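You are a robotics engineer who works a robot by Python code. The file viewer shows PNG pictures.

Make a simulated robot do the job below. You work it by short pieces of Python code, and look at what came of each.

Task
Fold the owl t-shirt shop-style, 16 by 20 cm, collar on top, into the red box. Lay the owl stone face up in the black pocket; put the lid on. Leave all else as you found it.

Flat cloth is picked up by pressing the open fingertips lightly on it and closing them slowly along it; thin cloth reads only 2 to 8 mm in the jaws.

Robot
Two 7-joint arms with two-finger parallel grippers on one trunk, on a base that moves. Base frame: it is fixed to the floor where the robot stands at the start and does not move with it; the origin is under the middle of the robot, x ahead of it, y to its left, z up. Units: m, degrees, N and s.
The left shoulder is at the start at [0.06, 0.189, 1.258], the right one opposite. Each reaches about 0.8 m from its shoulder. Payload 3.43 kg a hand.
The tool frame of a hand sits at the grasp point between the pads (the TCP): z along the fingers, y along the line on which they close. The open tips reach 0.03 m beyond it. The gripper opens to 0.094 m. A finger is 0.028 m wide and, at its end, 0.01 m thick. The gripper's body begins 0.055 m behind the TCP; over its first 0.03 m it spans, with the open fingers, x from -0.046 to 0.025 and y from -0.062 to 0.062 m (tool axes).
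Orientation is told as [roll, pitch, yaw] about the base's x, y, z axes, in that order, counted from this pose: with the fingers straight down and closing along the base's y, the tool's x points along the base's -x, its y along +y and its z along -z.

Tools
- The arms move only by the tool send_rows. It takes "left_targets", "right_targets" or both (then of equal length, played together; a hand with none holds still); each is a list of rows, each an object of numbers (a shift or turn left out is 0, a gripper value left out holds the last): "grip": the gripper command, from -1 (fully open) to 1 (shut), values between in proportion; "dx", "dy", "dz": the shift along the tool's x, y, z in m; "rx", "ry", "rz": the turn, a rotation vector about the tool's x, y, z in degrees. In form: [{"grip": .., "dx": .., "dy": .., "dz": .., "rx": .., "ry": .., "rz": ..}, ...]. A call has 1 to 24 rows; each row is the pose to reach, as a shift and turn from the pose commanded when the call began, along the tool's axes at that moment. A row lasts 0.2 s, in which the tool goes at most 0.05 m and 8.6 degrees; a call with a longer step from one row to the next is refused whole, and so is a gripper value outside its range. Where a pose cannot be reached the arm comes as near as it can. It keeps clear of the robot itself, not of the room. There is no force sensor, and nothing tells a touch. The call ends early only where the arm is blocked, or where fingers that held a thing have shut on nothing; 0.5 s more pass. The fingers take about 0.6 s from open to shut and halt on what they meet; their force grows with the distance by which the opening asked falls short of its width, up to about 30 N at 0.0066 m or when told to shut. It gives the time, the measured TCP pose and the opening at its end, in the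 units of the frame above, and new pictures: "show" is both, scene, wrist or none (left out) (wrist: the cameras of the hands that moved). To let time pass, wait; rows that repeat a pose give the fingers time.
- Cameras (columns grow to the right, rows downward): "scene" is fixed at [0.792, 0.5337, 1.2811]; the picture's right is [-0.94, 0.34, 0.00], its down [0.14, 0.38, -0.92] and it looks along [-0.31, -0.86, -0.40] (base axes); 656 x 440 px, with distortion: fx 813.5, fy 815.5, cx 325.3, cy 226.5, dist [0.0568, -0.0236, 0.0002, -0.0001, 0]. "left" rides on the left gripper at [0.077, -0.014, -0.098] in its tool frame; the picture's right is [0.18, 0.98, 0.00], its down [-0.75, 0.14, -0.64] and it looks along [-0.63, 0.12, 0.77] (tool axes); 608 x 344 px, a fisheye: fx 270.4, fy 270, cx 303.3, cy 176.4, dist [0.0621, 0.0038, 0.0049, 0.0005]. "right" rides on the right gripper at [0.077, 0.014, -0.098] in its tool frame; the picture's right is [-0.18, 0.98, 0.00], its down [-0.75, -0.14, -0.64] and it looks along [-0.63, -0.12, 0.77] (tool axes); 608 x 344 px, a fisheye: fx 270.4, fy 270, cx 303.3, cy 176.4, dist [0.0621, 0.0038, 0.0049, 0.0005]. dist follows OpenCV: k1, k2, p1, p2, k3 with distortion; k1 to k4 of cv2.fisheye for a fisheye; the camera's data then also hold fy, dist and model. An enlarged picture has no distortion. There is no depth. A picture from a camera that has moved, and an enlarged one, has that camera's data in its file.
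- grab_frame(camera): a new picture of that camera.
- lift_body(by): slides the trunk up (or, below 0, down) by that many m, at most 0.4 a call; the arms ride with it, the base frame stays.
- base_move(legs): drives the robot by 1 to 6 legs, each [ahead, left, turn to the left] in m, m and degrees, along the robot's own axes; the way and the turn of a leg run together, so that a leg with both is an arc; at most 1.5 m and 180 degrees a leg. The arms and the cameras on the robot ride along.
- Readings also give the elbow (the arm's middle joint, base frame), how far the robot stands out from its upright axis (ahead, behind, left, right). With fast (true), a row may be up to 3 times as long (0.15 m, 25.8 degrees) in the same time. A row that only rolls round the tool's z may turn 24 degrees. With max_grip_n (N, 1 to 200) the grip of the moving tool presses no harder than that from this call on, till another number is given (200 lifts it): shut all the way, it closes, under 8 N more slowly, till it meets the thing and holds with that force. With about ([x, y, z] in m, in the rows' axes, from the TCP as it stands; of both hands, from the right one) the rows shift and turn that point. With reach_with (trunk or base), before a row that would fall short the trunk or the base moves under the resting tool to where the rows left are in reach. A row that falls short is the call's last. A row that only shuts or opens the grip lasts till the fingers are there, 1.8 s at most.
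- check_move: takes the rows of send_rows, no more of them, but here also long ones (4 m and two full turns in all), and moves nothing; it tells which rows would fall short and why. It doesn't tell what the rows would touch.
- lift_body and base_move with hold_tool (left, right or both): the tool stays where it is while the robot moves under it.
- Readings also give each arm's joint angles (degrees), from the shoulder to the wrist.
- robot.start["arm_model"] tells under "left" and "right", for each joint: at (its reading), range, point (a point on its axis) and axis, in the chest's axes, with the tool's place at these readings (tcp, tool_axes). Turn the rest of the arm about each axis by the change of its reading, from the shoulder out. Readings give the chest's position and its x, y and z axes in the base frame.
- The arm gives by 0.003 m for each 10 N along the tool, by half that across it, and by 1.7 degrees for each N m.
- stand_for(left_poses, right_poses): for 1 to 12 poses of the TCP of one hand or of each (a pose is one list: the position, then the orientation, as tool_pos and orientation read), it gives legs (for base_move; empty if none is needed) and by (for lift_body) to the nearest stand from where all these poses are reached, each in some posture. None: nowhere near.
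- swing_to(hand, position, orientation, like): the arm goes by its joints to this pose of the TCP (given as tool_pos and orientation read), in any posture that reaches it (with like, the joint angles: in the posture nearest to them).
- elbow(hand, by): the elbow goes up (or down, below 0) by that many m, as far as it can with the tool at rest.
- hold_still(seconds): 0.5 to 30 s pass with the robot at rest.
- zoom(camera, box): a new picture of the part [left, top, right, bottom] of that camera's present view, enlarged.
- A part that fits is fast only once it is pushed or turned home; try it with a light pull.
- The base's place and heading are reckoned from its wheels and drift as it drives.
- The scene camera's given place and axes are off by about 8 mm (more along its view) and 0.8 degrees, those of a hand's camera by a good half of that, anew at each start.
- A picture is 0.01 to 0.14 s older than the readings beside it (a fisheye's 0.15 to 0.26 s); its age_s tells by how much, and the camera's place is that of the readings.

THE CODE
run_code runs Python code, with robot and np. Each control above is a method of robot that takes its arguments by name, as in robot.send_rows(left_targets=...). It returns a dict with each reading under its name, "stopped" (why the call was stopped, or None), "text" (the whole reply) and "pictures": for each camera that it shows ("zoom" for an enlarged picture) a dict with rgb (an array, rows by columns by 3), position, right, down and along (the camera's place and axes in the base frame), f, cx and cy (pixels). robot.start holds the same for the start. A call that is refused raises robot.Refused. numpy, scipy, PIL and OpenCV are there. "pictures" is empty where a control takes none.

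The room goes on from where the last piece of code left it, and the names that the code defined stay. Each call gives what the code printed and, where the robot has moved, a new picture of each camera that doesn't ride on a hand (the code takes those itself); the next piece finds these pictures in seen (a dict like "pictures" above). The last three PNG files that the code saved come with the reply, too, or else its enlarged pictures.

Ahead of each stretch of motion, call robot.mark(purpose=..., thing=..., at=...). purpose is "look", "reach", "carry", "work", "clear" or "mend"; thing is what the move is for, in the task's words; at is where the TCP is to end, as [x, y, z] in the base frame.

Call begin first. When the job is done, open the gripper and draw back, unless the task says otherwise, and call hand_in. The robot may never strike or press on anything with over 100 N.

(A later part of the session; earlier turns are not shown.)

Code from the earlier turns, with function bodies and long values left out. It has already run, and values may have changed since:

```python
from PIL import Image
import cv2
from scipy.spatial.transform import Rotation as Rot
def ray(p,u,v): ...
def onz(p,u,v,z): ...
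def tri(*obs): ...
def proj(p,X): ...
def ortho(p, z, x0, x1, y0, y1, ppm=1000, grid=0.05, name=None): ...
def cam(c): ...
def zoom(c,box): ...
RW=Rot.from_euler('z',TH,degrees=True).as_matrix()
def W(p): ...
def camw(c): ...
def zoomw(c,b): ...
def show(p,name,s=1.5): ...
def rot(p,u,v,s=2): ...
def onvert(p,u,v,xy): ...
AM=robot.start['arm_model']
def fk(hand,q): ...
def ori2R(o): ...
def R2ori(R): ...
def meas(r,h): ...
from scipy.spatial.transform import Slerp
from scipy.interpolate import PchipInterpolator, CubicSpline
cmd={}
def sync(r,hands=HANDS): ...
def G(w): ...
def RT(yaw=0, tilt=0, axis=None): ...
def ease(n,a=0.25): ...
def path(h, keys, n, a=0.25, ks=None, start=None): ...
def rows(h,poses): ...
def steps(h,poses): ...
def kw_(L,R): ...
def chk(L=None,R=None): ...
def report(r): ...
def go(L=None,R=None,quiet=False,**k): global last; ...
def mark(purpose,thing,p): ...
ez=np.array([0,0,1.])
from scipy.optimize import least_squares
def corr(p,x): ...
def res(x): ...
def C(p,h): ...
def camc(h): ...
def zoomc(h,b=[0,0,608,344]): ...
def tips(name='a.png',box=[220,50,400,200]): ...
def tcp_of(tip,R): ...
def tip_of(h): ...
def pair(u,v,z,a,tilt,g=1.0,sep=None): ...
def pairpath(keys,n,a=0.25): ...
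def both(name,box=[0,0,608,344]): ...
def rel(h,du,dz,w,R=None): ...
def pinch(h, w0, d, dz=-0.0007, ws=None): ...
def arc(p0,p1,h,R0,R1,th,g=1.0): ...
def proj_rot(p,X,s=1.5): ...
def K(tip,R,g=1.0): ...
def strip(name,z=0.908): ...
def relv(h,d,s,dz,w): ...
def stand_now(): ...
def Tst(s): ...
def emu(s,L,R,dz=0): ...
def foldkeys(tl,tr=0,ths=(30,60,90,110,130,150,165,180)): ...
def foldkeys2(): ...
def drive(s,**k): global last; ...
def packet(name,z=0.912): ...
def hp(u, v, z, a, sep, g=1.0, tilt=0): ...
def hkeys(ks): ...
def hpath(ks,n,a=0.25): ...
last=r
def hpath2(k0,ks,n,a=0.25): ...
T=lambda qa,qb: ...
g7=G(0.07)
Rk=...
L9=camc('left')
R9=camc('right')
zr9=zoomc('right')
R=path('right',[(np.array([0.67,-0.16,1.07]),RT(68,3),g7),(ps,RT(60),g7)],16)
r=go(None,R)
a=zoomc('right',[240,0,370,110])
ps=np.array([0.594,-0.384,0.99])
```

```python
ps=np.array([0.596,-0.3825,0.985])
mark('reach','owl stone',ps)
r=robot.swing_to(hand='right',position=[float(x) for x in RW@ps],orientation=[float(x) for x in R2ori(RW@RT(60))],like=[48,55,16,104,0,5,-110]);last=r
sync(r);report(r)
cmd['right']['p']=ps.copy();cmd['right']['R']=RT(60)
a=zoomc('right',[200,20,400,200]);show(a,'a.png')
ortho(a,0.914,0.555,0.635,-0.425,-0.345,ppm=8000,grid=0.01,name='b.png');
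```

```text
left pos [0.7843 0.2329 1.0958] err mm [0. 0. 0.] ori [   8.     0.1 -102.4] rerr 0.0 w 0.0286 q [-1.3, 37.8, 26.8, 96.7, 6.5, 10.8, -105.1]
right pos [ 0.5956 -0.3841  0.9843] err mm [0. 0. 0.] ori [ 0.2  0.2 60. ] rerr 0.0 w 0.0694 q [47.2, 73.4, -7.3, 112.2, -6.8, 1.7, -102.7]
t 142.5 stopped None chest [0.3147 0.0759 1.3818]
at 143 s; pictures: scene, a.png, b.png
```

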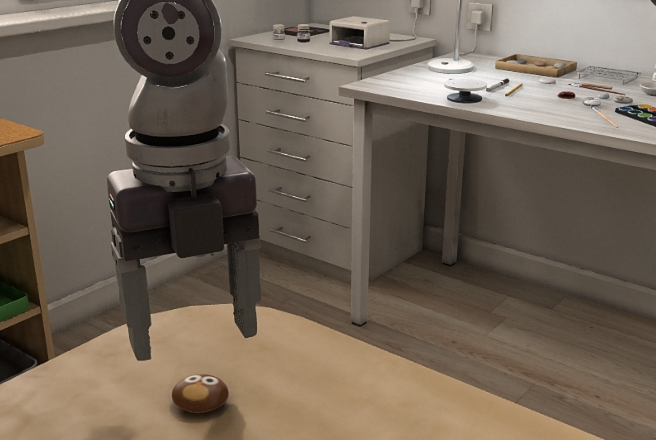

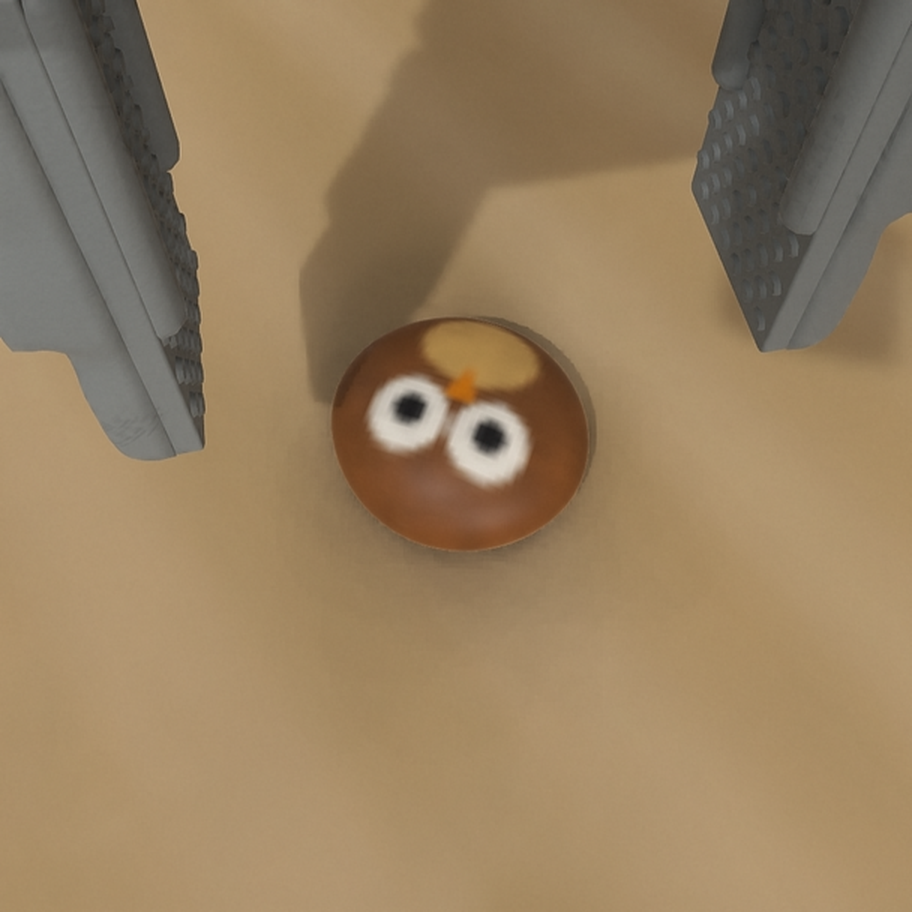

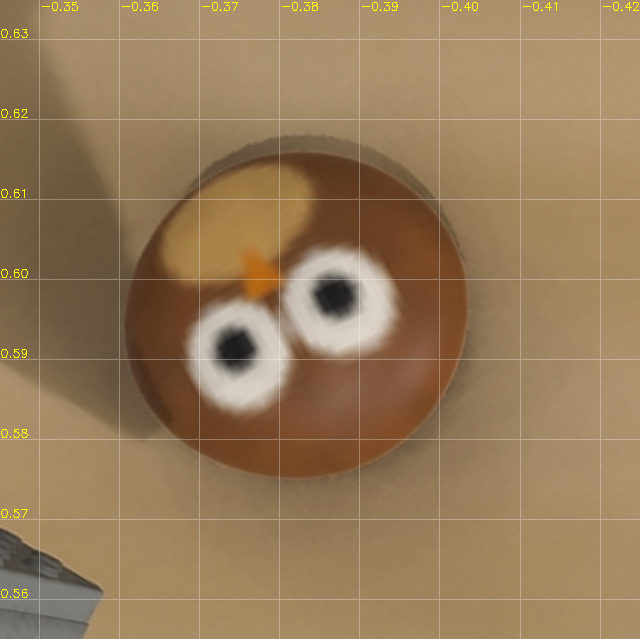

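```python
pR,RRm=meas(last,'right');w=last['right_gripper_width']
print(proj_rot(a,[pR+RRm@np.array([x,y,0.03]) for x,y in[(.014,w/2),(.014,-w/2),(-.014,-w/2)]]))
ps=np.array([0.5955,-0.3815,0.9415])
R=path('right',[(ps+ez*0.02,RT(60),G(0.058)),(ps,RT(60),G(0.056))],6,a=0.4)
t=robot.check_move(**kw_(None,R))['text'];print(t)
if t.startswith('every'):
    mark('reach','owl stone',ps)
    r=go(None,R)
    a=zoomc('right',[200,40,400,220]);show(a,'a.png')
```

```text
[[220.4808 447.3866]
 [750.4987 356.2846]
 [681.7873 189.8626]]
every row is in reach
left pos [0.7843 0.233  1.0958] err mm [-0.   0.1  0. ] ori [   8.     0.1 -102.4] rerr 0.0 w 0.0286 q [-1.3, 37.8, 26.8, 96.7, 6.5, 10.8, -105.1]
right pos [ 0.5958 -0.3819  0.9415] err mm [ 0.3 -0.4  0. ] ori [ 0.3  0.  60.1] rerr 0.3 w 0.0556 q [47.1, 78.1, -1.6, 103.3, -10.0, 0.3, -99.4]
t 145.0 stopped None chest [0.3146 0.076  1.3818]
at 145 s; pictures: scene, a.png
```

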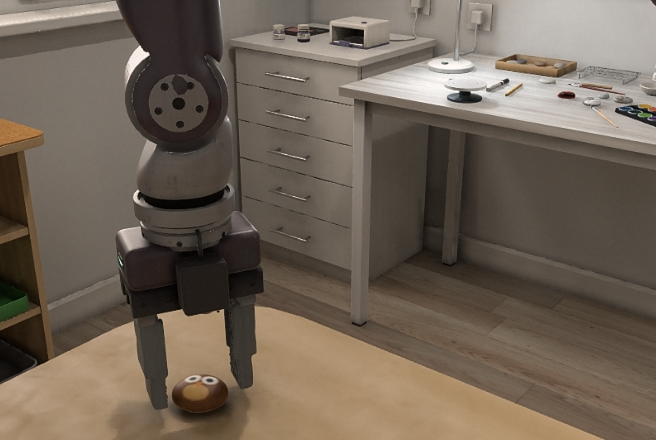

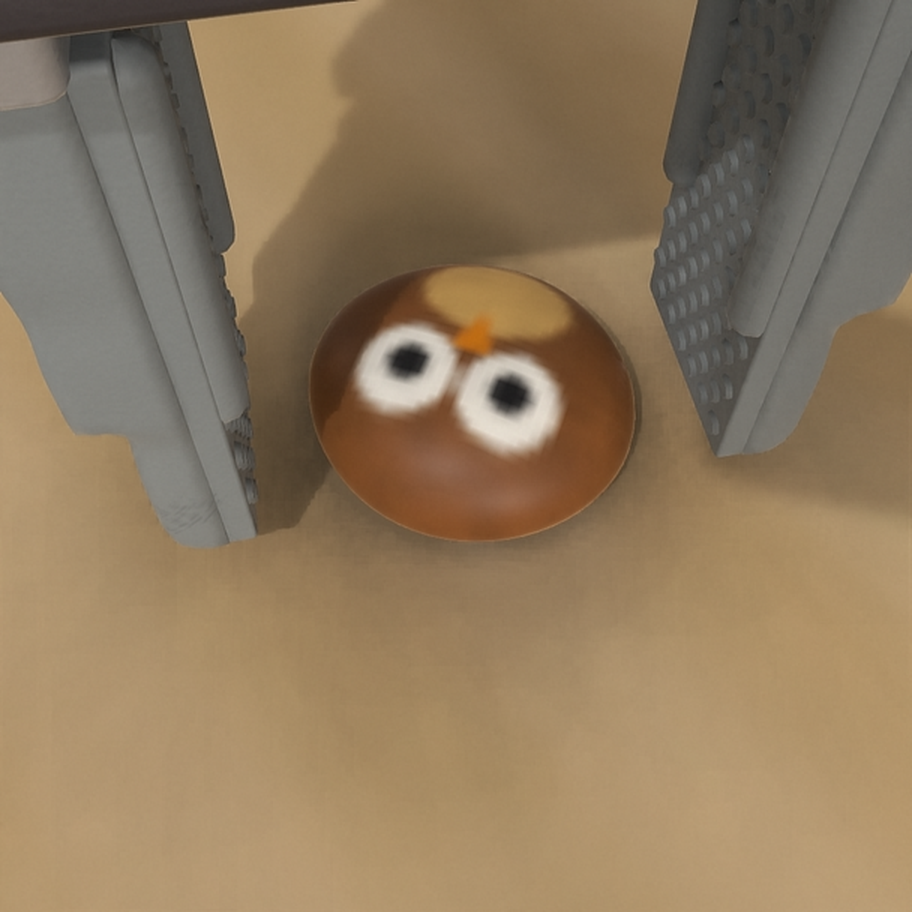

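```python
ss=zoomw('scene',[135,345,275,425]);Image.fromarray(ss['rgb']).resize((ss['rgb'].shape[1]*3//2,ss['rgb'].shape[0]*3//2),Image.LANCZOS).save('a.png')
pR,RRm=meas(last,'right');w=last['right_gripper_width']+0.003
cs=[pR+RRm@np.array([x,y,0.03]) for x,y in[(-.014,w/2),(.014,w/2),(-.014,-w/2),(.014,-w/2),(0,0)]]
print(proj(ss,cs)*1.5);print(proj(ss,[[0.5955,-0.382,z] for z in (0.91,0.915,0.92)])*1.5)
```

```text
[[676.876  334.7665]
 [608.0041 204.3576]
 [150.7676 457.4281]
 [ 99.181  318.351 ]
 [387.2561 326.5368]]
[[388.4494 336.657 ]
 [385.4578 298.9536]
 [382.4472 261.0117]]
at 145 s; pictures: a.png
```

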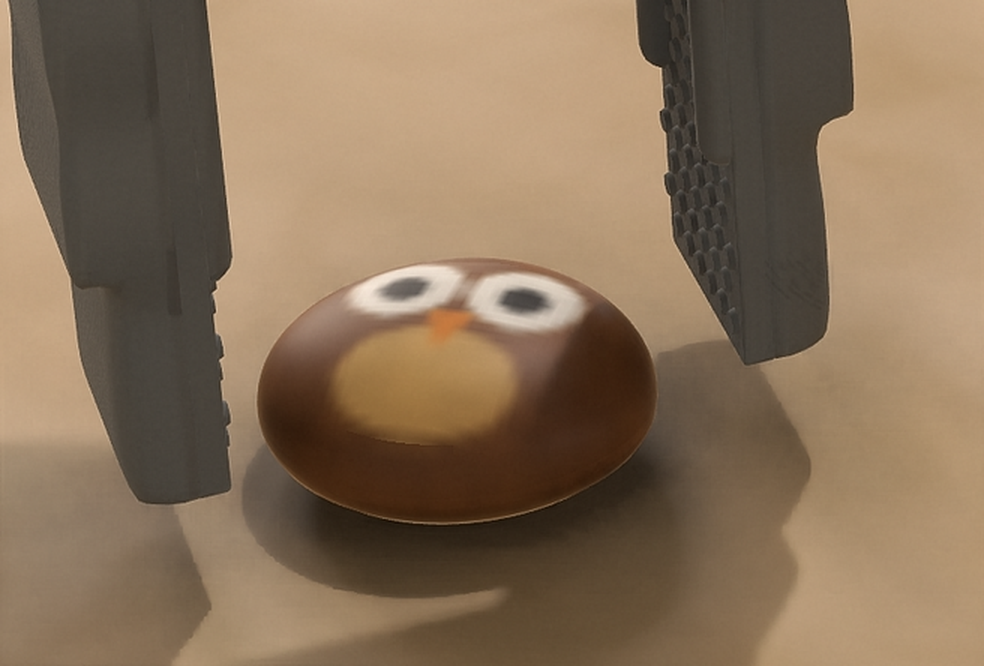

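```python
X,e=tri((ss,(457-72)/1.5,(392-32)/1.5),rot(a,473,403,1.5));print(X,e,'tips z',pR[2]-0.03)
```

```text
[ 0.5971 -0.3807  0.9083] [0.0002, 0.0002] tips z 0.9115
at 145 s; pictures: none, as the robot has not moved
```

```python
ps=np.array([0.597,-0.381,0.9345])
R=[(ps+ez*0.002,RT(60),G(0.056)),(ps,RT(60),G(0.054)),(ps,RT(60),1.0)]
t=robot.check_move(**kw_(None,R))['text'];print(t)
r=go(None,R,max_grip_n=12)
ss=zoomw('scene',[135,345,275,425]);Image.fromarray(ss['rgb']).save('a.png')
a=zoomc('right',[200,40,400,220]);show(a,'b.png',1)
carry=[(np.array([0.615,-0.35,1.02]),RT(62),1.0),(np.array([0.66,-0.05,1.07]),RT(78),1.0),(np.array([0.625,0.24,1.075]),RT(88),1.0),(np.array([0.61,0.325,1.06]),RT(90),1.0)]
R=path('right',carry,24);chk(None,R)
```

```text
every row is in reach
left pos [0.7842 0.2329 1.0958] err mm [-0.1  0.1  0. ] ori [   8.     0.1 -102.4] rerr 0.0 w 0.0286 q [-1.3, 37.8, 26.8, 96.7, 6.5, 10.8, -105.1]
right pos [ 0.5975 -0.3813  0.9336] err mm [ 0.5 -0.3 -0.9] ori [ 0.4 -0.1 60.1] rerr 0.4 w 0.0411 q [46.7, 81.1, -4.7, 103.6, -8.6, 0.3, -100.5]
t 146.9 stopped None chest [0.3146 0.0758 1.3818]
steps [(np.float64(0.046), np.float64(2.06))]
right hand would fall short: row 22 (row 22: the arm would meet the other arm; short by 0.017 m and 0.0 degrees; another posture of the arm reaches the last pose; with reach_with the robot looks for a place from which the rows are in reach)
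at 147 s; pictures: scene, a.png, b.png
```

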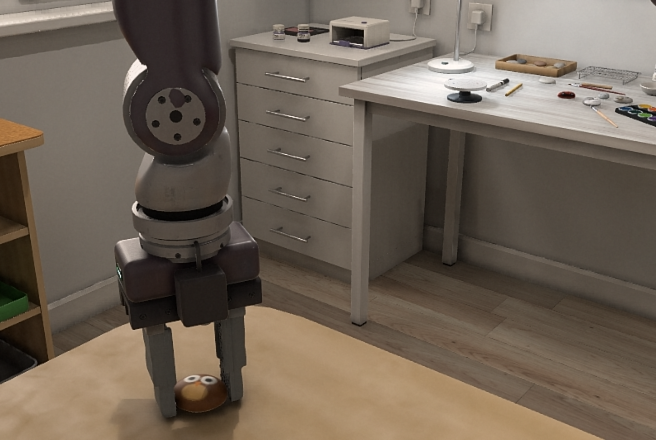

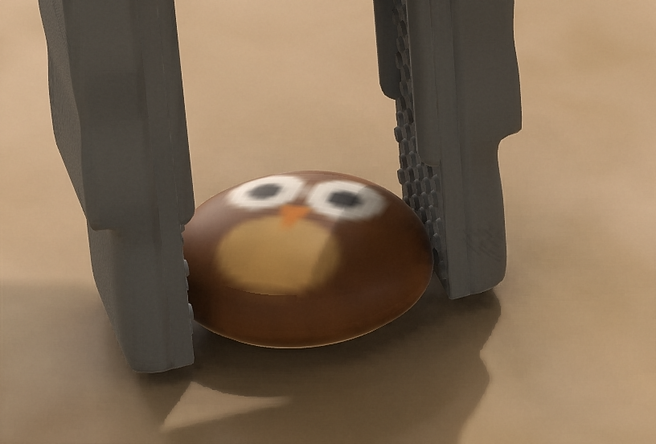

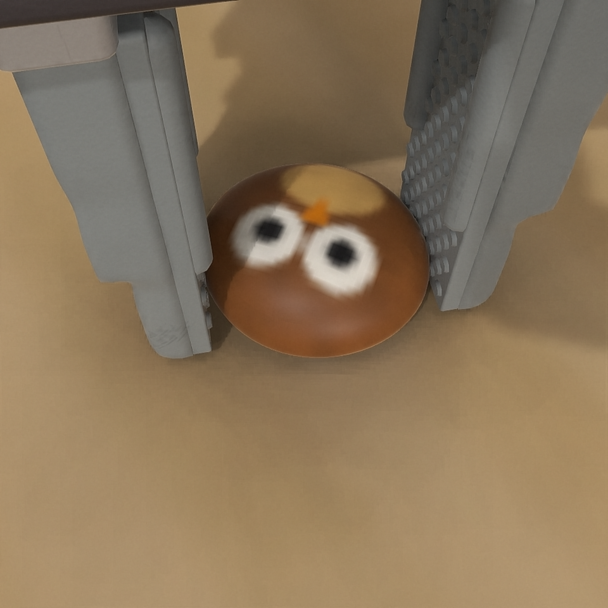

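```python
g6=G(0.06)
for wait in [(np.array([0.90,0.25,1.06]),RT(-90),g6),(np.array([0.90,0.25,1.09]),RT(-90),g6),(np.array([0.90,0.25,1.06]),RT(0),g6)]:
    L=path('left',[wait],16);L+= [L[-1]]*8
    R=path('right',carry,22)+[(np.array([0.61,0.33,1.025]),RT(90),1.0),(np.array([0.61,0.33,1.0]),RT(90),1.0)]
    chk(L,R)
```

```text
steps [(np.float64(0.0093), np.float64(1.13)), (np.float64(0.0501), np.float64(2.25))]
right hand would fall short: row 20, 21, 22 (row 20: the arm would meet the other arm; short by 0.026 m and 1.0 degrees; another posture of the arm reaches the last pose; with reach_with the robot looks for a place from which the rows are in reach)
steps [(np.float64(0.0089), np.float64(1.13)), (np.float64(0.0501), np.float64(2.25))]
right hand would fall short: row 20, 22 (row 20: the arm would meet the other arm; short by 0.007 m and 0.0 degrees; another posture of the arm reaches the last pose; with reach_with the robot looks for a place from which the rows are in reach)
steps [(np.float64(0.0093), np.float64(7.83)), (np.float64(0.0501), np.float64(2.25))]
right hand would fall short: row 20, 21, 22 (row 20: the arm would meet the other arm; short by 0.018 m and 0.0 degrees; another posture of the arm reaches the last pose; with reach_with the robot looks for a place from which the rows are in reach)
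at 147 s; pictures: scene
```

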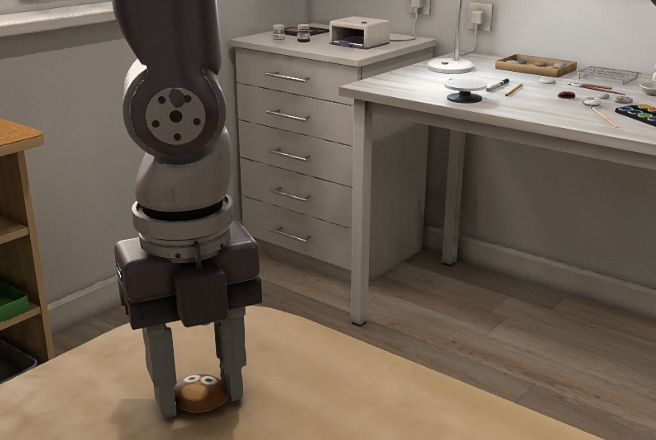

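```python
carry=[(np.array([0.612,-0.355,1.0]),RT(62),1.0),(np.array([0.65,-0.05,1.05]),RT(78),1.0),(np.array([0.62,0.24,1.055]),RT(88),1.0),(np.array([0.61,0.325,1.05]),RT(90),1.0)]
for wait in [(np.array([0.89,0.26,1.10]),RT(-90),g6),(np.array([0.88,0.28,1.13]),RT(-90),g6),(np.array([0.86,0.36,1.13]),RT(-90),g6)]:
    L=path('left',[wait],16);L+= [L[-1]]*8
    R=path('right',carry,22)+[(np.array([0.61,0.33,1.025]),RT(90),1.0),(np.array([0.61,0.33,1.0]),RT(90),1.0)]
    chk(L,R)
```

```text
steps [(np.float64(0.0083), np.float64(1.13)), (np.float64(0.0487), np.float64(2.17))]
every row is in reach
steps [(np.float64(0.0085), np.float64(1.13)), (np.float64(0.0487), np.float64(2.17))]
every row is in reach
steps [(np.float64(0.0116), np.float64(1.13)), (np.float64(0.0487), np.float64(2.17))]
every row is in reach
at 147 s; pictures: scene
```

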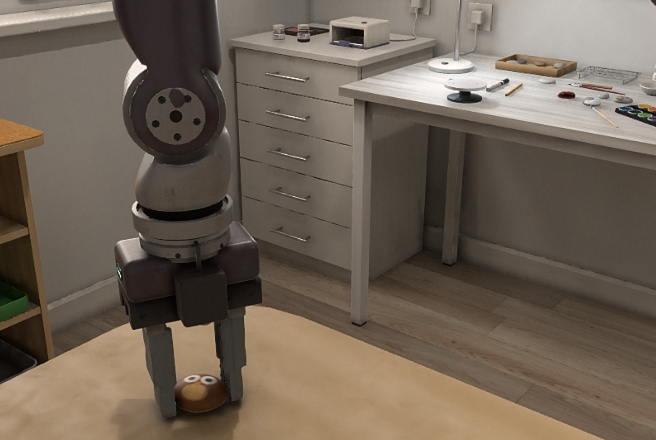

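```python
zl9c=zoomc('left',[0,0,260,200])
wait=(np.array([0.88,0.27,1.115]),RT(-90),g6)
L=path('left',[wait],18);L+=[L[-1]]*6
R=path('right',carry,24)
t=robot.check_move(**kw_(L,R))['text'];print(t,steps('right',R))
if t.startswith('every'):
    mark('carry','owl stone',[0.61,0.33,1.0])
    r=go(L,R)
    zr11=zoomc('right');zl11=zoomc('left');a=zoomc('right',[170,20,440,230]);show(a,'a.png');show(zr11,'b.png');show(zl11,'c.png')
```

```text
every row is in reach (np.float64(0.0446), np.float64(1.99))
left pos [0.8033 0.2407 1.0995] err mm [-76.7 -29.3 -15.5] ori [   6.4    0.  -100. ] rerr 11.9 w 0.0356 q [-0.4, 40.6, 23.9, 92.5, 3.0, 16.5, -100.2]
right pos [ 0.6164 -0.3438  1.0056] err mm [   6.4 -668.8  -44.4] ori [ 0.6  0.  63.3] rerr 26.7 w 0.0216 q [40.3, 67.7, -4.1, 116.1, -5.7, 0.8, -100.2]
t 148.8 stopped stopped in row 5 (right hand): the held thing left the tool; the commanded pose is now the measured one chest [0.3147 0.0767 1.382 ]
time_s: 148.8
left_tool_pos: [0.5515, 0.6317, 1.0995]
left_orientation: [6.4, 0.0, -67.8]
left_gripper_width: 0.0356
left_joint angles: [-0.4, 40.6, 23.9, 92.5, 3.0, 16.5, -100.2]
left_elbow: [0.4079, 0.5551, 1.54]
right_tool_pos: [0.7048, 0.0375, 1.0056]
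right_orientation: [0.6, 0.0, 95.5]
right_gripper_width: 0.0216
right_joint angles: [40.3, 67.7, -4.1, 116.1, -5.7, 0.8, -100.2]
right_elbow: [0.6689, 0.0439, 1.482]
left joints allow a turn about the tool's z of: [70.0, -270.0]
right joints allow a turn about the tool's z of: [290.0, -90.0]
trunk travel left (down, up): [-0.954, 0.036]
robot x, y, heading: [0.2234, 0.2321, 29.9]
stands out: [0.53, 0.26, 0.29, 0.5]
chest position: [0.2254, 0.2326, 1.382]
chest axes: [[0.8667, 0.4988, -0.0019], [-0.4988, 0.8667, 0.0007], [0.002, 0.0004, 1.0]]
stopped in row 5 (right hand): the held thing left the tool; the commanded pose is now the measured one
at 150 s; pictures: scene, a.png, b.png, c.png
```

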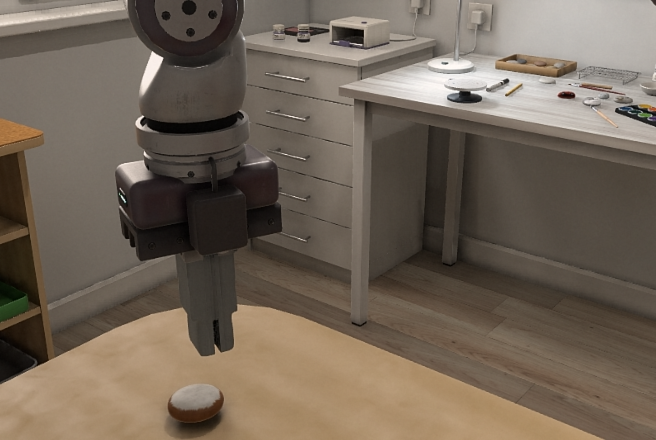

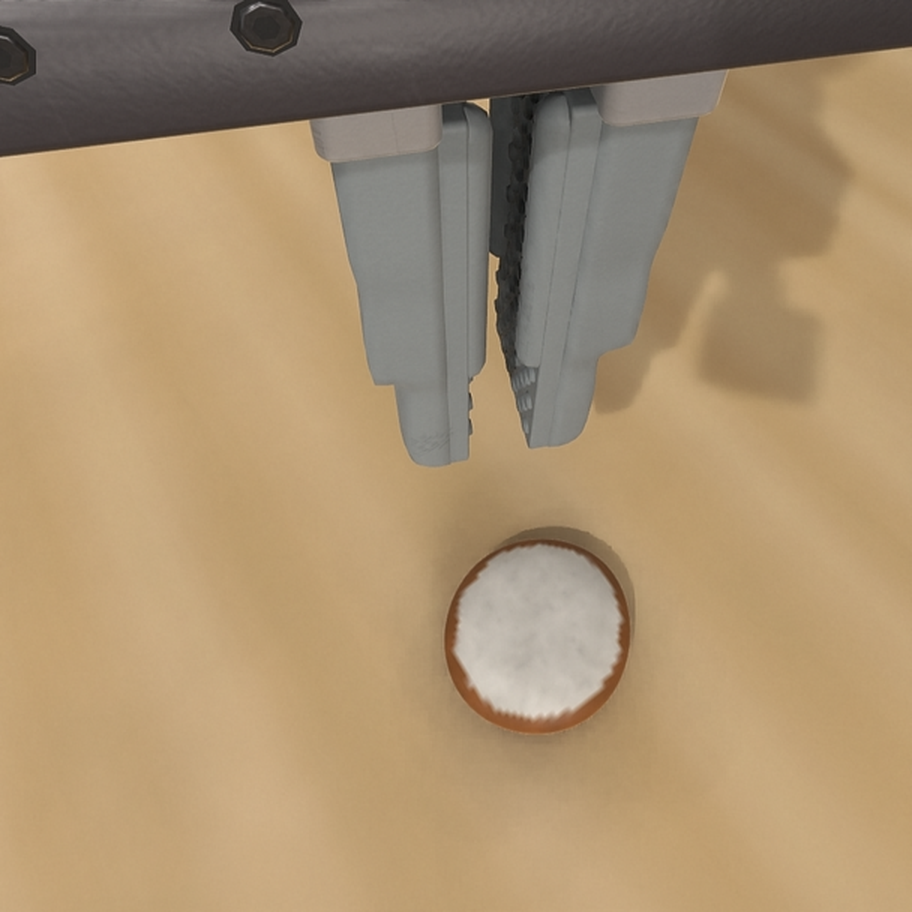

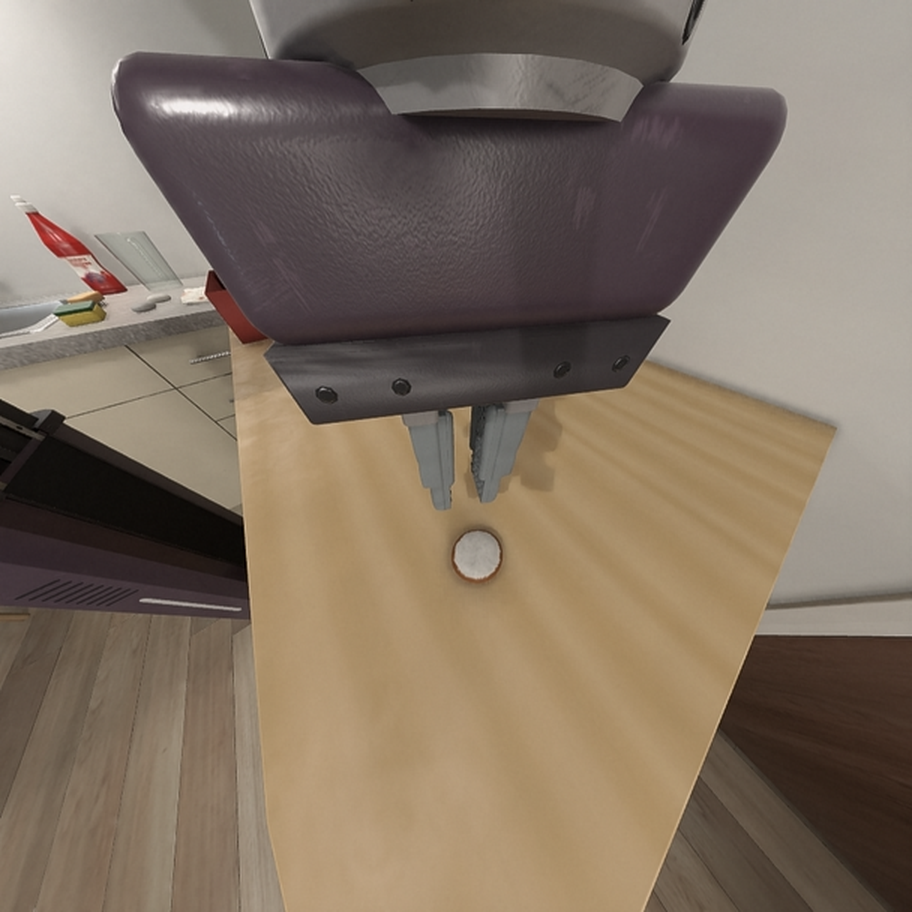

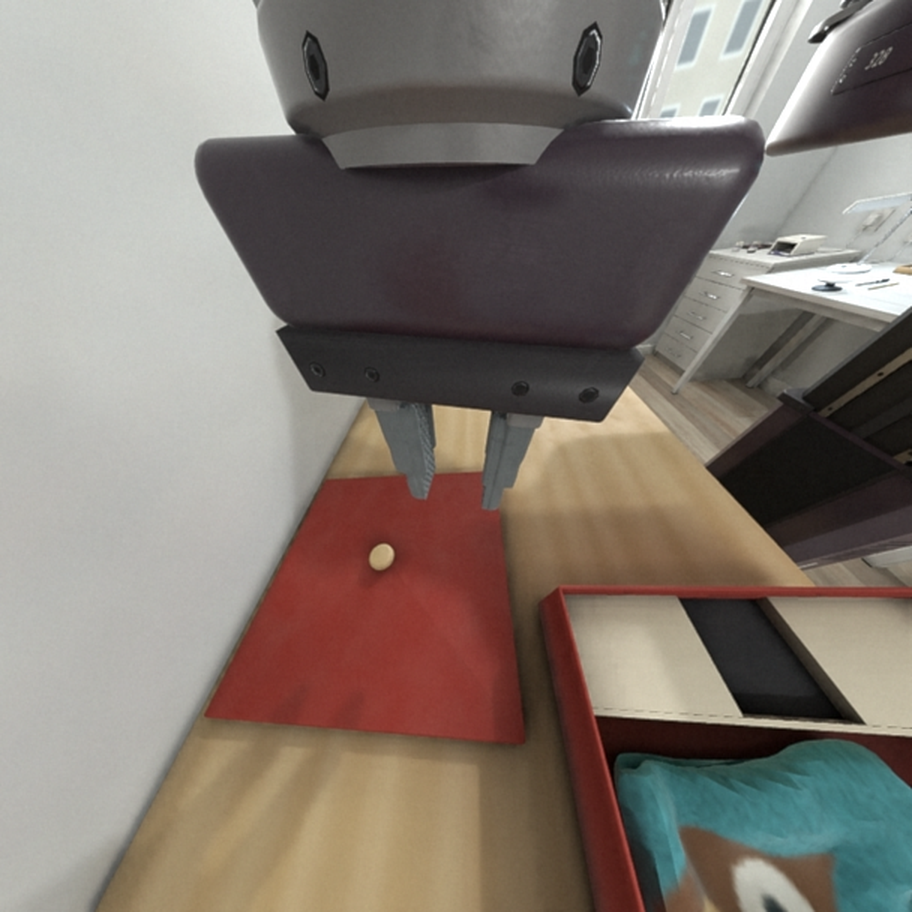

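```python
sync(last);cmd['left']['g']=G(0.0356);cmd['right']['g']=1.0
a=zoomc('right',[240,10,350,120]);o=ortho(a,0.908,0.555,0.645,-0.43,-0.34,ppm=7000,grid=0)
ss=zoomw('scene',[135,350,275,440]);Image.fromarray(ss['rgb']).save('b.png')
hsv=cv2.cvtColor(o,cv2.COLOR_RGB2HSV);m=((hsv[...,1]>150)&(hsv[...,2]>50)).astype(np.uint8)
pts=cv2.convexHull(cv2.findNonZero(cv2.morphologyEx(m,cv2.MORPH_OPEN,np.ones((3,3),np.uint8))))
el=cv2.fitEllipse(pts);print(el,'centre',0.645-el[0][1]/7000,-0.34-el[0][0]/7000,'size',np.array(el[1])/7)
o2=o.copy();cv2.ellipse(o2,el,(0,255,0),1);Image.fromarray(o2).save('a.png')
print(robot.hold_still.__doc__)
```

```text
((221.3480224609375, 238.1675567626953), (289.4495849609375, 319.56475830078125), 178.94798278808594) centre 0.610976063319615 -0.37162114606584823 size [41.3499 45.6521]
None
at 150 s; pictures: b.png, a.png
```

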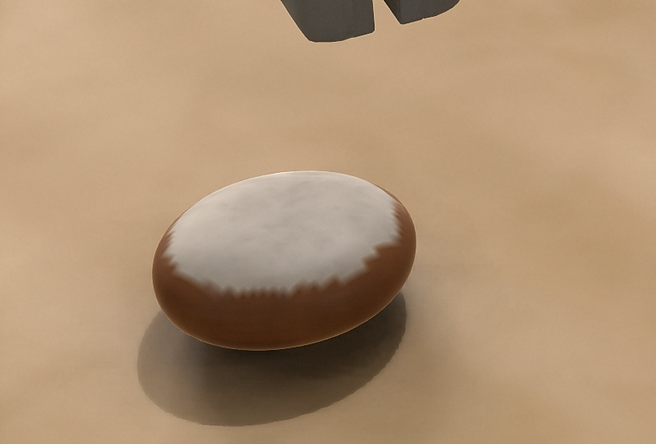

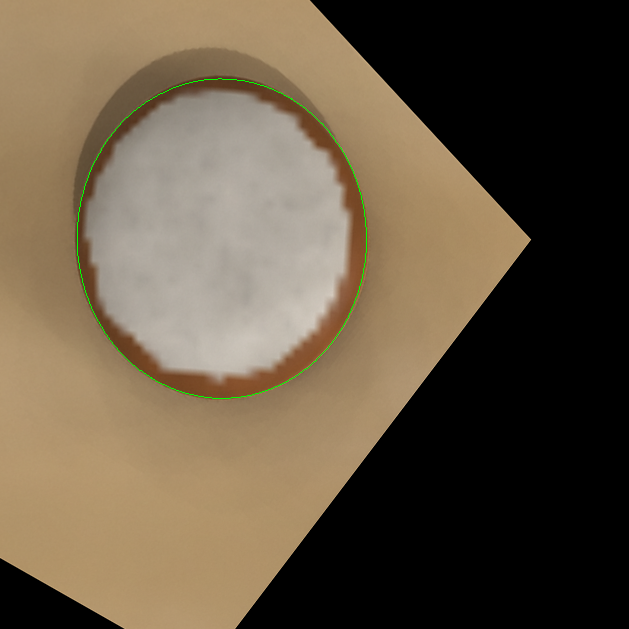

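```python
def safe(L=None,R=None,**k):
    t=robot.check_move(**kw_(L,R))['text']
    if not t.startswith('every'): print('NOT RUN:',t);return None
    return go(L,R,**k)
ps=np.array([0.611,-0.3716,0.931]);g56=G(0.056)
R=path('right',[(ps+ez*0.045,RT(8),g56),(ps+ez*0.02,RT(0),g56),(ps,RT(0),g56)],15,ks=[0,0.66,0.85,1]);print(steps('right',R))
mark('mend','owl stone',ps)
r=safe(None,R)
a=zoomc('right',[200,40,400,220]);show(a,'a.png')
ss=zoomw('scene',[135,350,275,440]);Image.fromarray(ss['rgb']).resize((984,666),Image.LANCZOS).save('b.png')
pR,RRm=meas(last,'right');w=last['right_gripper_width']+0.003
cs=[pR+RRm@np.array([x,y,0.03]) for x,y in[(-.014,w/2),(.014,w/2),(-.014,-w/2),(.014,-w/2),(0,0)]]
print(proj(ss,cs)*1.5)
```

```text
(np.float64(0.0115), np.float64(6.82))
left pos [0.8031 0.2403 1.0997] err mm [-0.2 -0.3  0.2] ori [   6.4    0.  -100. ] rerr 0.0 w 0.0356 q [-0.4, 40.6, 23.9, 92.5, 3.0, 16.5, -100.2]
right pos [ 0.6113 -0.3721  0.9317] err mm [ 0.3 -0.5  0.7] ori [ 0.1  0.1 -0.1] rerr 0.2 w 0.0564 q [44.2, 81.3, -4.3, 102.6, 13.1, 0.4, -59.5]
t 152.8 stopped None chest [0.3146 0.0763 1.3821]
[[449.6091 599.3783]
 [637.7914 469.2798]
 [ 70.6851 390.8085]
 [260.9789 273.8254]
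 [351.2552 429.6314]]
at 153 s; pictures: scene, a.png, b.png
```

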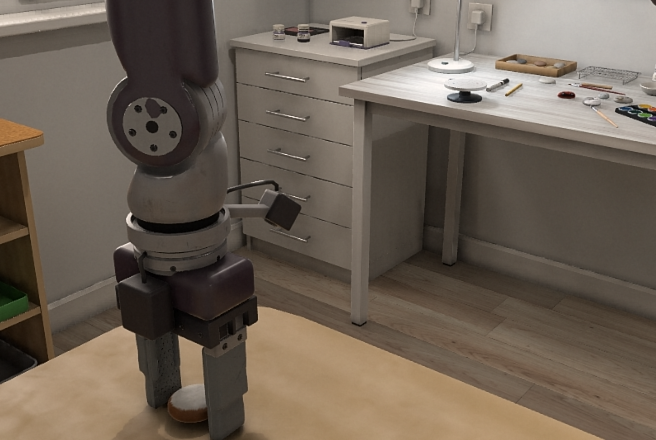

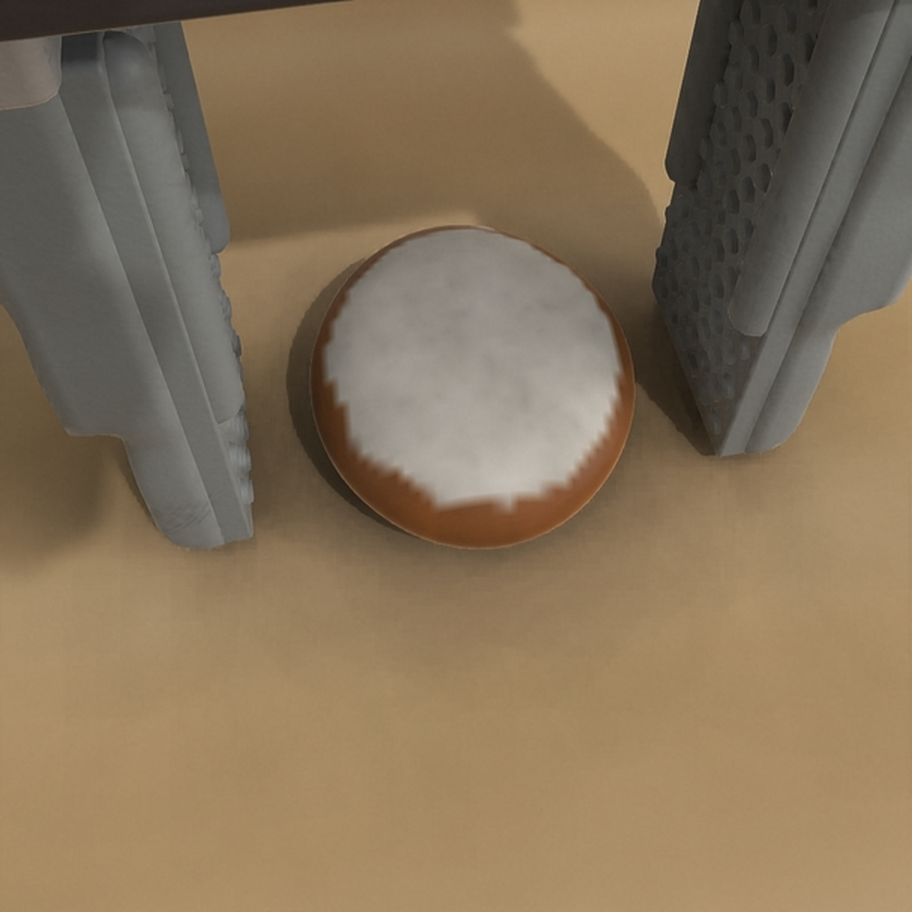

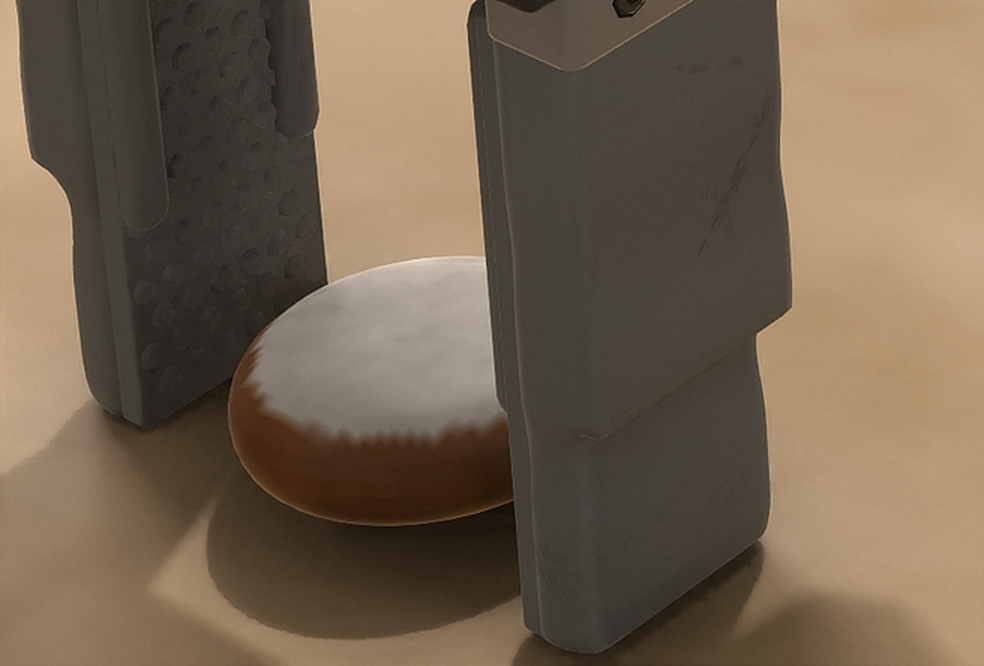

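```python
ps=ps+ez*0.0005
r=go(None,[(ps,RT(0),1.0)],max_grip_n=5)
a0=zoomc('right',[200,40,400,220])
r=go(None,[(ps+ez*0.002,RT(0),1.0),(ps+ez*0.006,RT(0),1.0),(ps+ez*0.01,RT(0),1.0)])
a1=zoomc('right',[200,40,400,220])
r=robot.hold_still(seconds=1.5);last=r;print(r['right_gripper_width'],r['time_s'])
a2=zoomc('right',[200,40,400,220])
Image.fromarray(np.hstack([x['rgb'][::-1,::-1][50:450,80:540] for x in (a0,a1,a2)])).save('a.png')
ss=zoomw('scene',[135,340,275,430]);Image.fromarray(ss['rgb']).save('b.png')
```

```text
left pos [0.8032 0.2404 1.0996] err mm [-0.1 -0.3  0.1] ori [   6.4    0.  -100. ] rerr 0.0 w 0.0356 q [-0.4, 40.6, 23.9, 92.5, 3.0, 16.5, -100.2]
right pos [ 0.6108 -0.3721  0.9317] err mm [-0.2 -0.5  0.2] ori [-0.2  0.  -0.2] rerr 0.3 w 0.0393 q [44.2, 81.5, -4.9, 103.3, 12.4, -0.3, -58.7]
t 155.1 stopped None chest [0.3147 0.0764 1.382 ]
left pos [0.8031 0.2403 1.0996] err mm [-0.2 -0.3  0.1] ori [   6.4    0.  -100. ] rerr 0.0 w 0.0356 q [-0.4, 40.6, 23.9, 92.5, 3.0, 16.5, -100.2]
right pos [ 0.6112 -0.3716  0.9412] err mm [ 0.2 -0.  -0.3] ori [-0.2 -0.1 -0.2] rerr 0.3 w 0.0393 q [44.1, 79.5, -4.2, 104.5, 12.1, -0.1, -58.4]
t 156.0 stopped None chest [0.3146 0.0763 1.382 ]
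0.0393 157.5
at 157 s; pictures: scene, a.png, b.png
```

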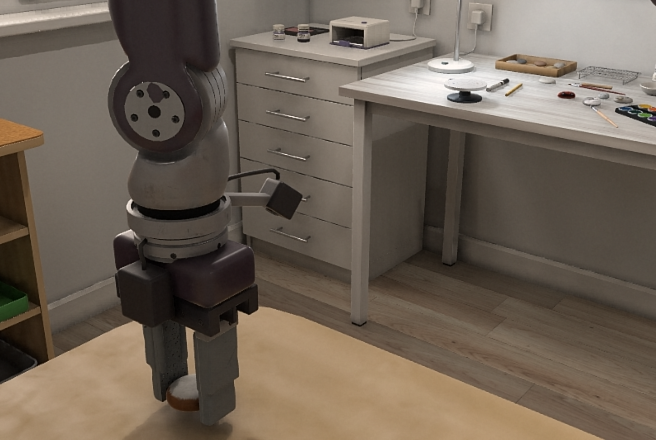

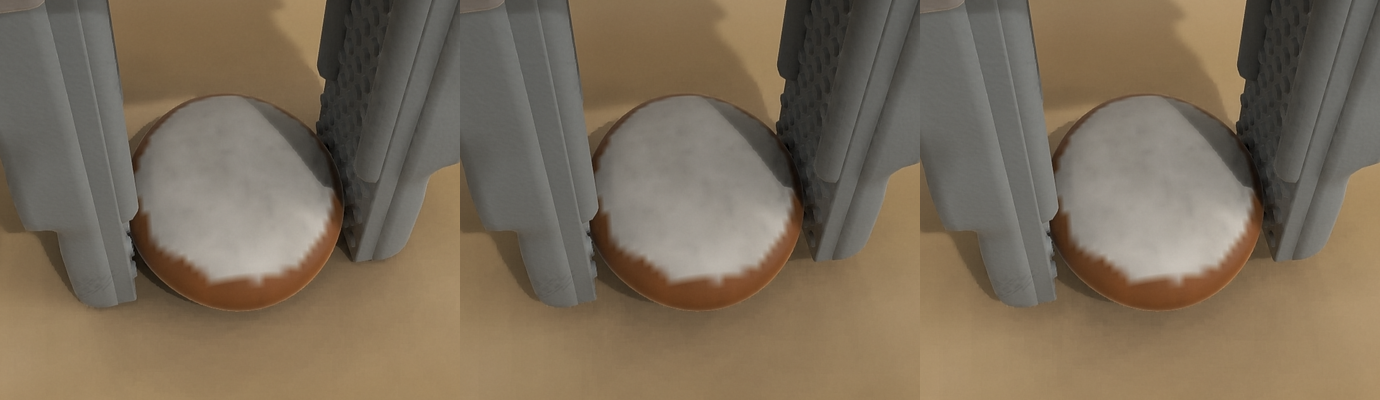

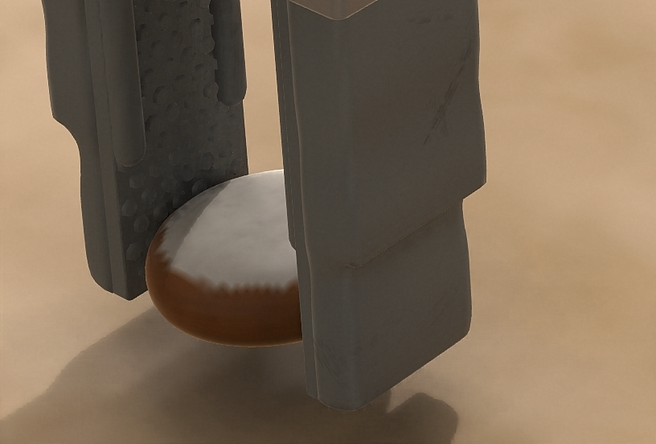

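```python
def RXZ(x,z):
    x=np.array(x,float);z=np.array(z,float);z/=np.linalg.norm(z);x-=z*(x@z);x/=np.linalg.norm(x);return np.stack([x,np.cross(z,x),z],1)
def ik(h,p,R,q0,r=None):
    r=r or last;Cx=RW.T@np.array(r['chest axes']).T;cp=RW.T@np.array(r['chest position'])
    rng=np.array(AM[h]['range']);q0=np.clip(np.array(q0,float),rng[:,0]+.1,rng[:,1]-.1)
    def f(q):
        pp,RR,_=fk(h,q);return np.r_[(Cx@pp+cp-p)*1000,np.degrees(Rot.from_matrix((Cx@RR).T@R).as_rotvec())*3,(q[2]-12)*0.01]
    s=least_squares(f,q0,bounds=(rng[:,0],rng[:,1]));return s.x.round(0),round(float(np.linalg.norm(s.fun[:6])),1)
# depth of the stone in the right hand
a=a2;pR,RRm=meas(last,'right');w=last['right_gripper_width']+0.003
print(proj(ss,[pR+RRm@np.array([x,y,0.03]) for x,y in[(-.014,w/2),(-.014,-w/2)]]))
c=np.array([0.66,-0.10,1.05])
for n,x in [('R1',[-1,0,0]),('R2',[0,0,1]),('R3',[0,0,-1])]:
    Rr=RXZ(x,[0,1,0])
    for q0 in ([30,70,10,90,120,-95,0],[30,70,10,90,-120,-95,0]):
        print(n,ik('right',c-0.02*Rr[:,2],Rr,q0))
for n,x in [('L1',[0,0,-1]),('L2',[0,0,1]),('L3',[-1,0,0]),('L4',[1,0,0])]:
    Rl=RXZ(x,[0,-1,0])
    for q0 in ([-20,60,10,90,70,-85,0],[-20,60,10,90,-70,-85,0]):
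        print(n,ik('left',c-0.02*Rl[:,2],Rl,q0))
```

```text
[[258.4004 376.7428]
 [ 77.825  277.6508]]
R1 (array([  20.,  108.,  -12.,   54.,  164., -115.,   85.]), 292.9)
R1 (array([  33.,   90.,   12.,   74., -125.,  -92.,   93.]), 0.0)
R2 (array([  20.,  108.,  -12.,   55.,  164., -115.,  172.]), 293.0)
R2 (array([  33.,   79.,   38.,   53., -125.,  -96., -172.]), 0.0)
R3 (array([  20.,  108.,  -12.,   55.,  164., -115.,   -5.]), 292.8)
R3 (array([  33.,   90.,   12.,   74., -125.,  -92.,    3.]), 0.0)
L1 (array([-24.,  89.,  12.,  86., -64., -93.,  -6.]), 0.0)
L1 (array([-24.,  89.,  12.,  86., -64., -93.,  -6.]), 0.0)
L2 (array([-30.,  42.,  95.,  20., 115.,  55.,  22.]), 73.8)
L2 (array([ -24.,   66.,   68.,   37.,  -64.,  -86., -172.]), 0.0)
L3 (array([-24.,  89.,  12.,  86., -64., -93.,  84.]), 0.0)
L3 (array([-24.,  89.,  12.,  86., -64., -93.,  84.]), 0.0)
L4 (array([-24.,  89.,  12.,  86., -64., -93., -96.]), 0.0)
L4 (array([-24.,  89.,  12.,  86., -64., -93., -96.]), 0.0)
at 157 s; pictures: none, as the robot has not moved
```

```python
def simswing(h,q0,q1):
    Cx=RW.T@np.array(last['chest axes']).T;cp=RW.T@np.array(last['chest position'])
    for s in np.linspace(0,1,6):
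        p,R,pts=fk(h,np.array(q0)*(1-s)+np.array(q1)*s);P=Cx@p+cp;R=Cx@R
        print('tip',(P+0.03*R[:,2]).round(3),'cam',(P+R@[0.09,0,-0.1]).round(3),'wrist',(Cx@pts[5]+cp).round(3))
def swing(h,p,R,like):
    global last
    r=robot.swing_to(hand=h,position=[float(x) for x in RW@p],orientation=[float(x) for x in R2ori(RW@R)],like=[float(x) for x in like]);last=r
    cmd[h]['p']=np.array(p,float);cmd[h]['R']=R;report(r)
    if r['stopped']: print(r['text']);sync(r,[h])
    return r
RR3=RXZ([0,0,-1],[0,1,0]);RL4=RXZ([1,0,0],[0,-1,0])
mark('mend','owl stone',c-0.02*RR3[:,2])
r=safe(None,path('right',[(np.array([0.615,-0.365,1.03]),RT(0),1.0)],7))
qR=ik('right',c-0.02*RR3[:,2],RR3,[33,90,12,74,-125,-92,3])[0];simswing('right',last['right_joint angles'],qR)
qL=ik('left',c-0.09*RL4[:,2],RL4,[-24,89,12,86,-64,-93,-96])[0];print();simswing('left',last['left_joint angles'],qL)
```

```text
left pos [0.8031 0.2403 1.0996] err mm [-0.2 -0.3  0.1] ori [   6.4    0.  -100. ] rerr 0.0 w 0.0356 q [-0.4, 40.6, 23.9, 92.5, 3.0, 16.6, -100.2]
right pos [ 0.6147 -0.3651  1.0298] err mm [-0.3 -0.1 -0.2] ori [-0.1 -0.1 -0.2] rerr 0.2 w 0.0393 q [43.0, 65.1, -7.0, 117.7, -0.1, 3.9, -45.0]
t 159.3 stopped None chest [0.3145 0.0762 1.382 ]
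tip [ 0.613 -0.365  1.001] cam [ 0.523 -0.364  1.131] wrist [ 0.613 -0.364  1.236]
tip [ 0.7   -0.394  0.977] cam [ 0.579 -0.406  1.078] wrist [ 0.63  -0.364  1.199]
tip [ 0.785 -0.347  0.974] cam [ 0.649 -0.405  1.031] wrist [ 0.643 -0.359  1.161]
tip [ 0.814 -0.245  0.987] cam [ 0.702 -0.356  0.994] wrist [ 0.653 -0.35   1.123]
tip [ 0.765 -0.141  1.013] cam [ 0.708 -0.282  0.968] wrist [ 0.658 -0.338  1.085]
tip [ 0.66  -0.088  1.047] cam [ 0.66  -0.218  0.957] wrist [ 0.659 -0.323  1.048]

tip [0.805 0.24  1.071] cam [0.806 0.331 1.2  ] wrist [0.779 0.244 1.304]
tip [0.855 0.218 1.031] cam [0.849 0.304 1.163] wrist [0.771 0.23  1.25 ]
tip [0.872 0.151 1.004] cam [0.869 0.251 1.126] wrist [0.754 0.217 1.196]
tip [0.839 0.063 0.994] cam [0.856 0.186 1.092] wrist [0.729 0.207 1.144]
tip [ 0.758 -0.01   1.009] cam [0.812 0.128 1.065] wrist [0.697 0.2   1.094]
tip [ 0.658 -0.038  1.05 ] cam [0.748 0.092 1.048] wrist [0.658 0.197 1.049]
at 159 s; pictures: scene
```

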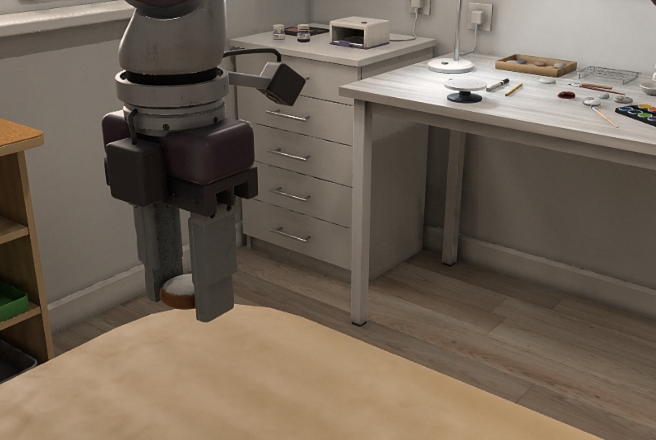

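```python
r=swing('right',c-0.02*RR3[:,2],RR3,qR)
a=zoomc('right',[200,40,400,220]);show(a,'a.png',1)
if r['right_gripper_width']>0.037:
    mark('mend','owl stone',c-0.09*RL4[:,2])
    r=swing('left',c-0.09*RL4[:,2],RL4,qL)
    a,b=tips('a.png',[190,20,410,230])
    ss=zoomw('scene',[340,260,656,440]);Image.fromarray(ss['rgb']).save('b.png')
```

```text
code83:1: UserWarning: Gimbal lock detected. Setting third angle to zero since it is not possible to uniquely determine all angles.
  r=swing('right',c-0.02*RR3[:,2],RR3,qR)
Traceback (most recent call last):
  File "code83", line 1, in <module>
    r=swing('right',c-0.02*RR3[:,2],RR3,qR)
  File "code82", line 8, in swing
    r=robot.swing_to(hand=h,position=[float(x) for x in RW@p],orientation=[float(x) for x in R2ori(RW@R)],like=[float(x) for x in like]);last=r
Refused: it found no way there; nothing moved
at 159 s; pictures: scene
```

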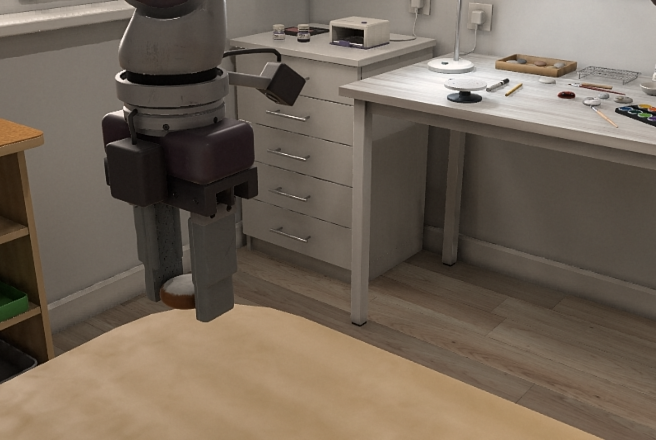

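```python
def jpath(h,qs,n,endpose=None,g0=None,g1=None,lift=0.0,a=0.2):
    Cx=RW.T@np.array(last['chest axes']).T;cp=RW.T@np.array(last['chest position'])
    Q=np.array([last[h+'_joint angles']]+[list(q) for q in qs],float)
    sp=PchipInterpolator(np.linspace(0,1,len(Q)),Q);ss_=np.linspace(0,1,201);PP=[]
    for s in ss_:
        p,R,_=fk(h,sp(s));PP.append((Cx@p+cp,Cx@R))
    d0=cmd[h]['p']-PP[0][0];w0=Rot.from_matrix(cmd[h]['R']@PP[0][1].T).as_rotvec()
    d1=endpose[0]-PP[-1][0] if endpose else np.zeros(3);w1=Rot.from_matrix(endpose[1]@PP[-1][1].T).as_rotvec() if endpose else np.zeros(3)
    PP=[(p+d0*(1-s)+d1*s+ez*lift*np.sin(np.pi*s),Rot.from_rotvec(w0*(1-s)+w1*s).as_matrix()@R) for (p,R),s in zip(PP,ss_)]
    dl=[max(np.linalg.norm(PP[i+1][0]-PP[i][0])/0.05,Rot.from_matrix(PP[i][1].T@PP[i+1][1]).magnitude()/np.radians(8.6)) for i in range(200)]
    cs=np.r_[0,np.cumsum(dl)];print('min rows',cs[-1]);cs/=cs[-1];e=np.clip(ease(n,a),0,1);cs[-1]=1
    P=np.stack([np.interp(e,cs,[p[0][k] for p in PP]) for k in range(3)],1);RR=Slerp(cs,Rot.from_matrix([p[1] for p in PP]))(e).as_matrix()
    g0=cmd[h]['g'] if g0 is None else g0;g1=g0 if g1 is None else g1
    return [(P[i],RR[i],g0+(g1-g0)*e[i]) for i in range(n)]
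R=jpath('right',[[41,72,0,104,-22,-32,-30],[37,81,6,89,-72,-65,-12],qR],24,(c-0.02*RR3[:,2],RR3),lift=0.02)
print(np.array([p+0.03*Q[:,2] for p,Q,g_ in R])[::3].round(3));chk(None,R)
```

```text
min rows 18.162943824715228
[[ 0.621 -0.371  0.999]
 [ 0.677 -0.411  0.996]
 [ 0.767 -0.418  1.008]
 [ 0.828 -0.359  1.023]
 [ 0.843 -0.271  1.034]
 [ 0.813 -0.186  1.043]
 [ 0.75  -0.122  1.048]
 [ 0.68  -0.094  1.05 ]]
steps [(np.float64(0.0282), np.float64(7.61))]
every row is in reach
at 159 s; pictures: scene
```

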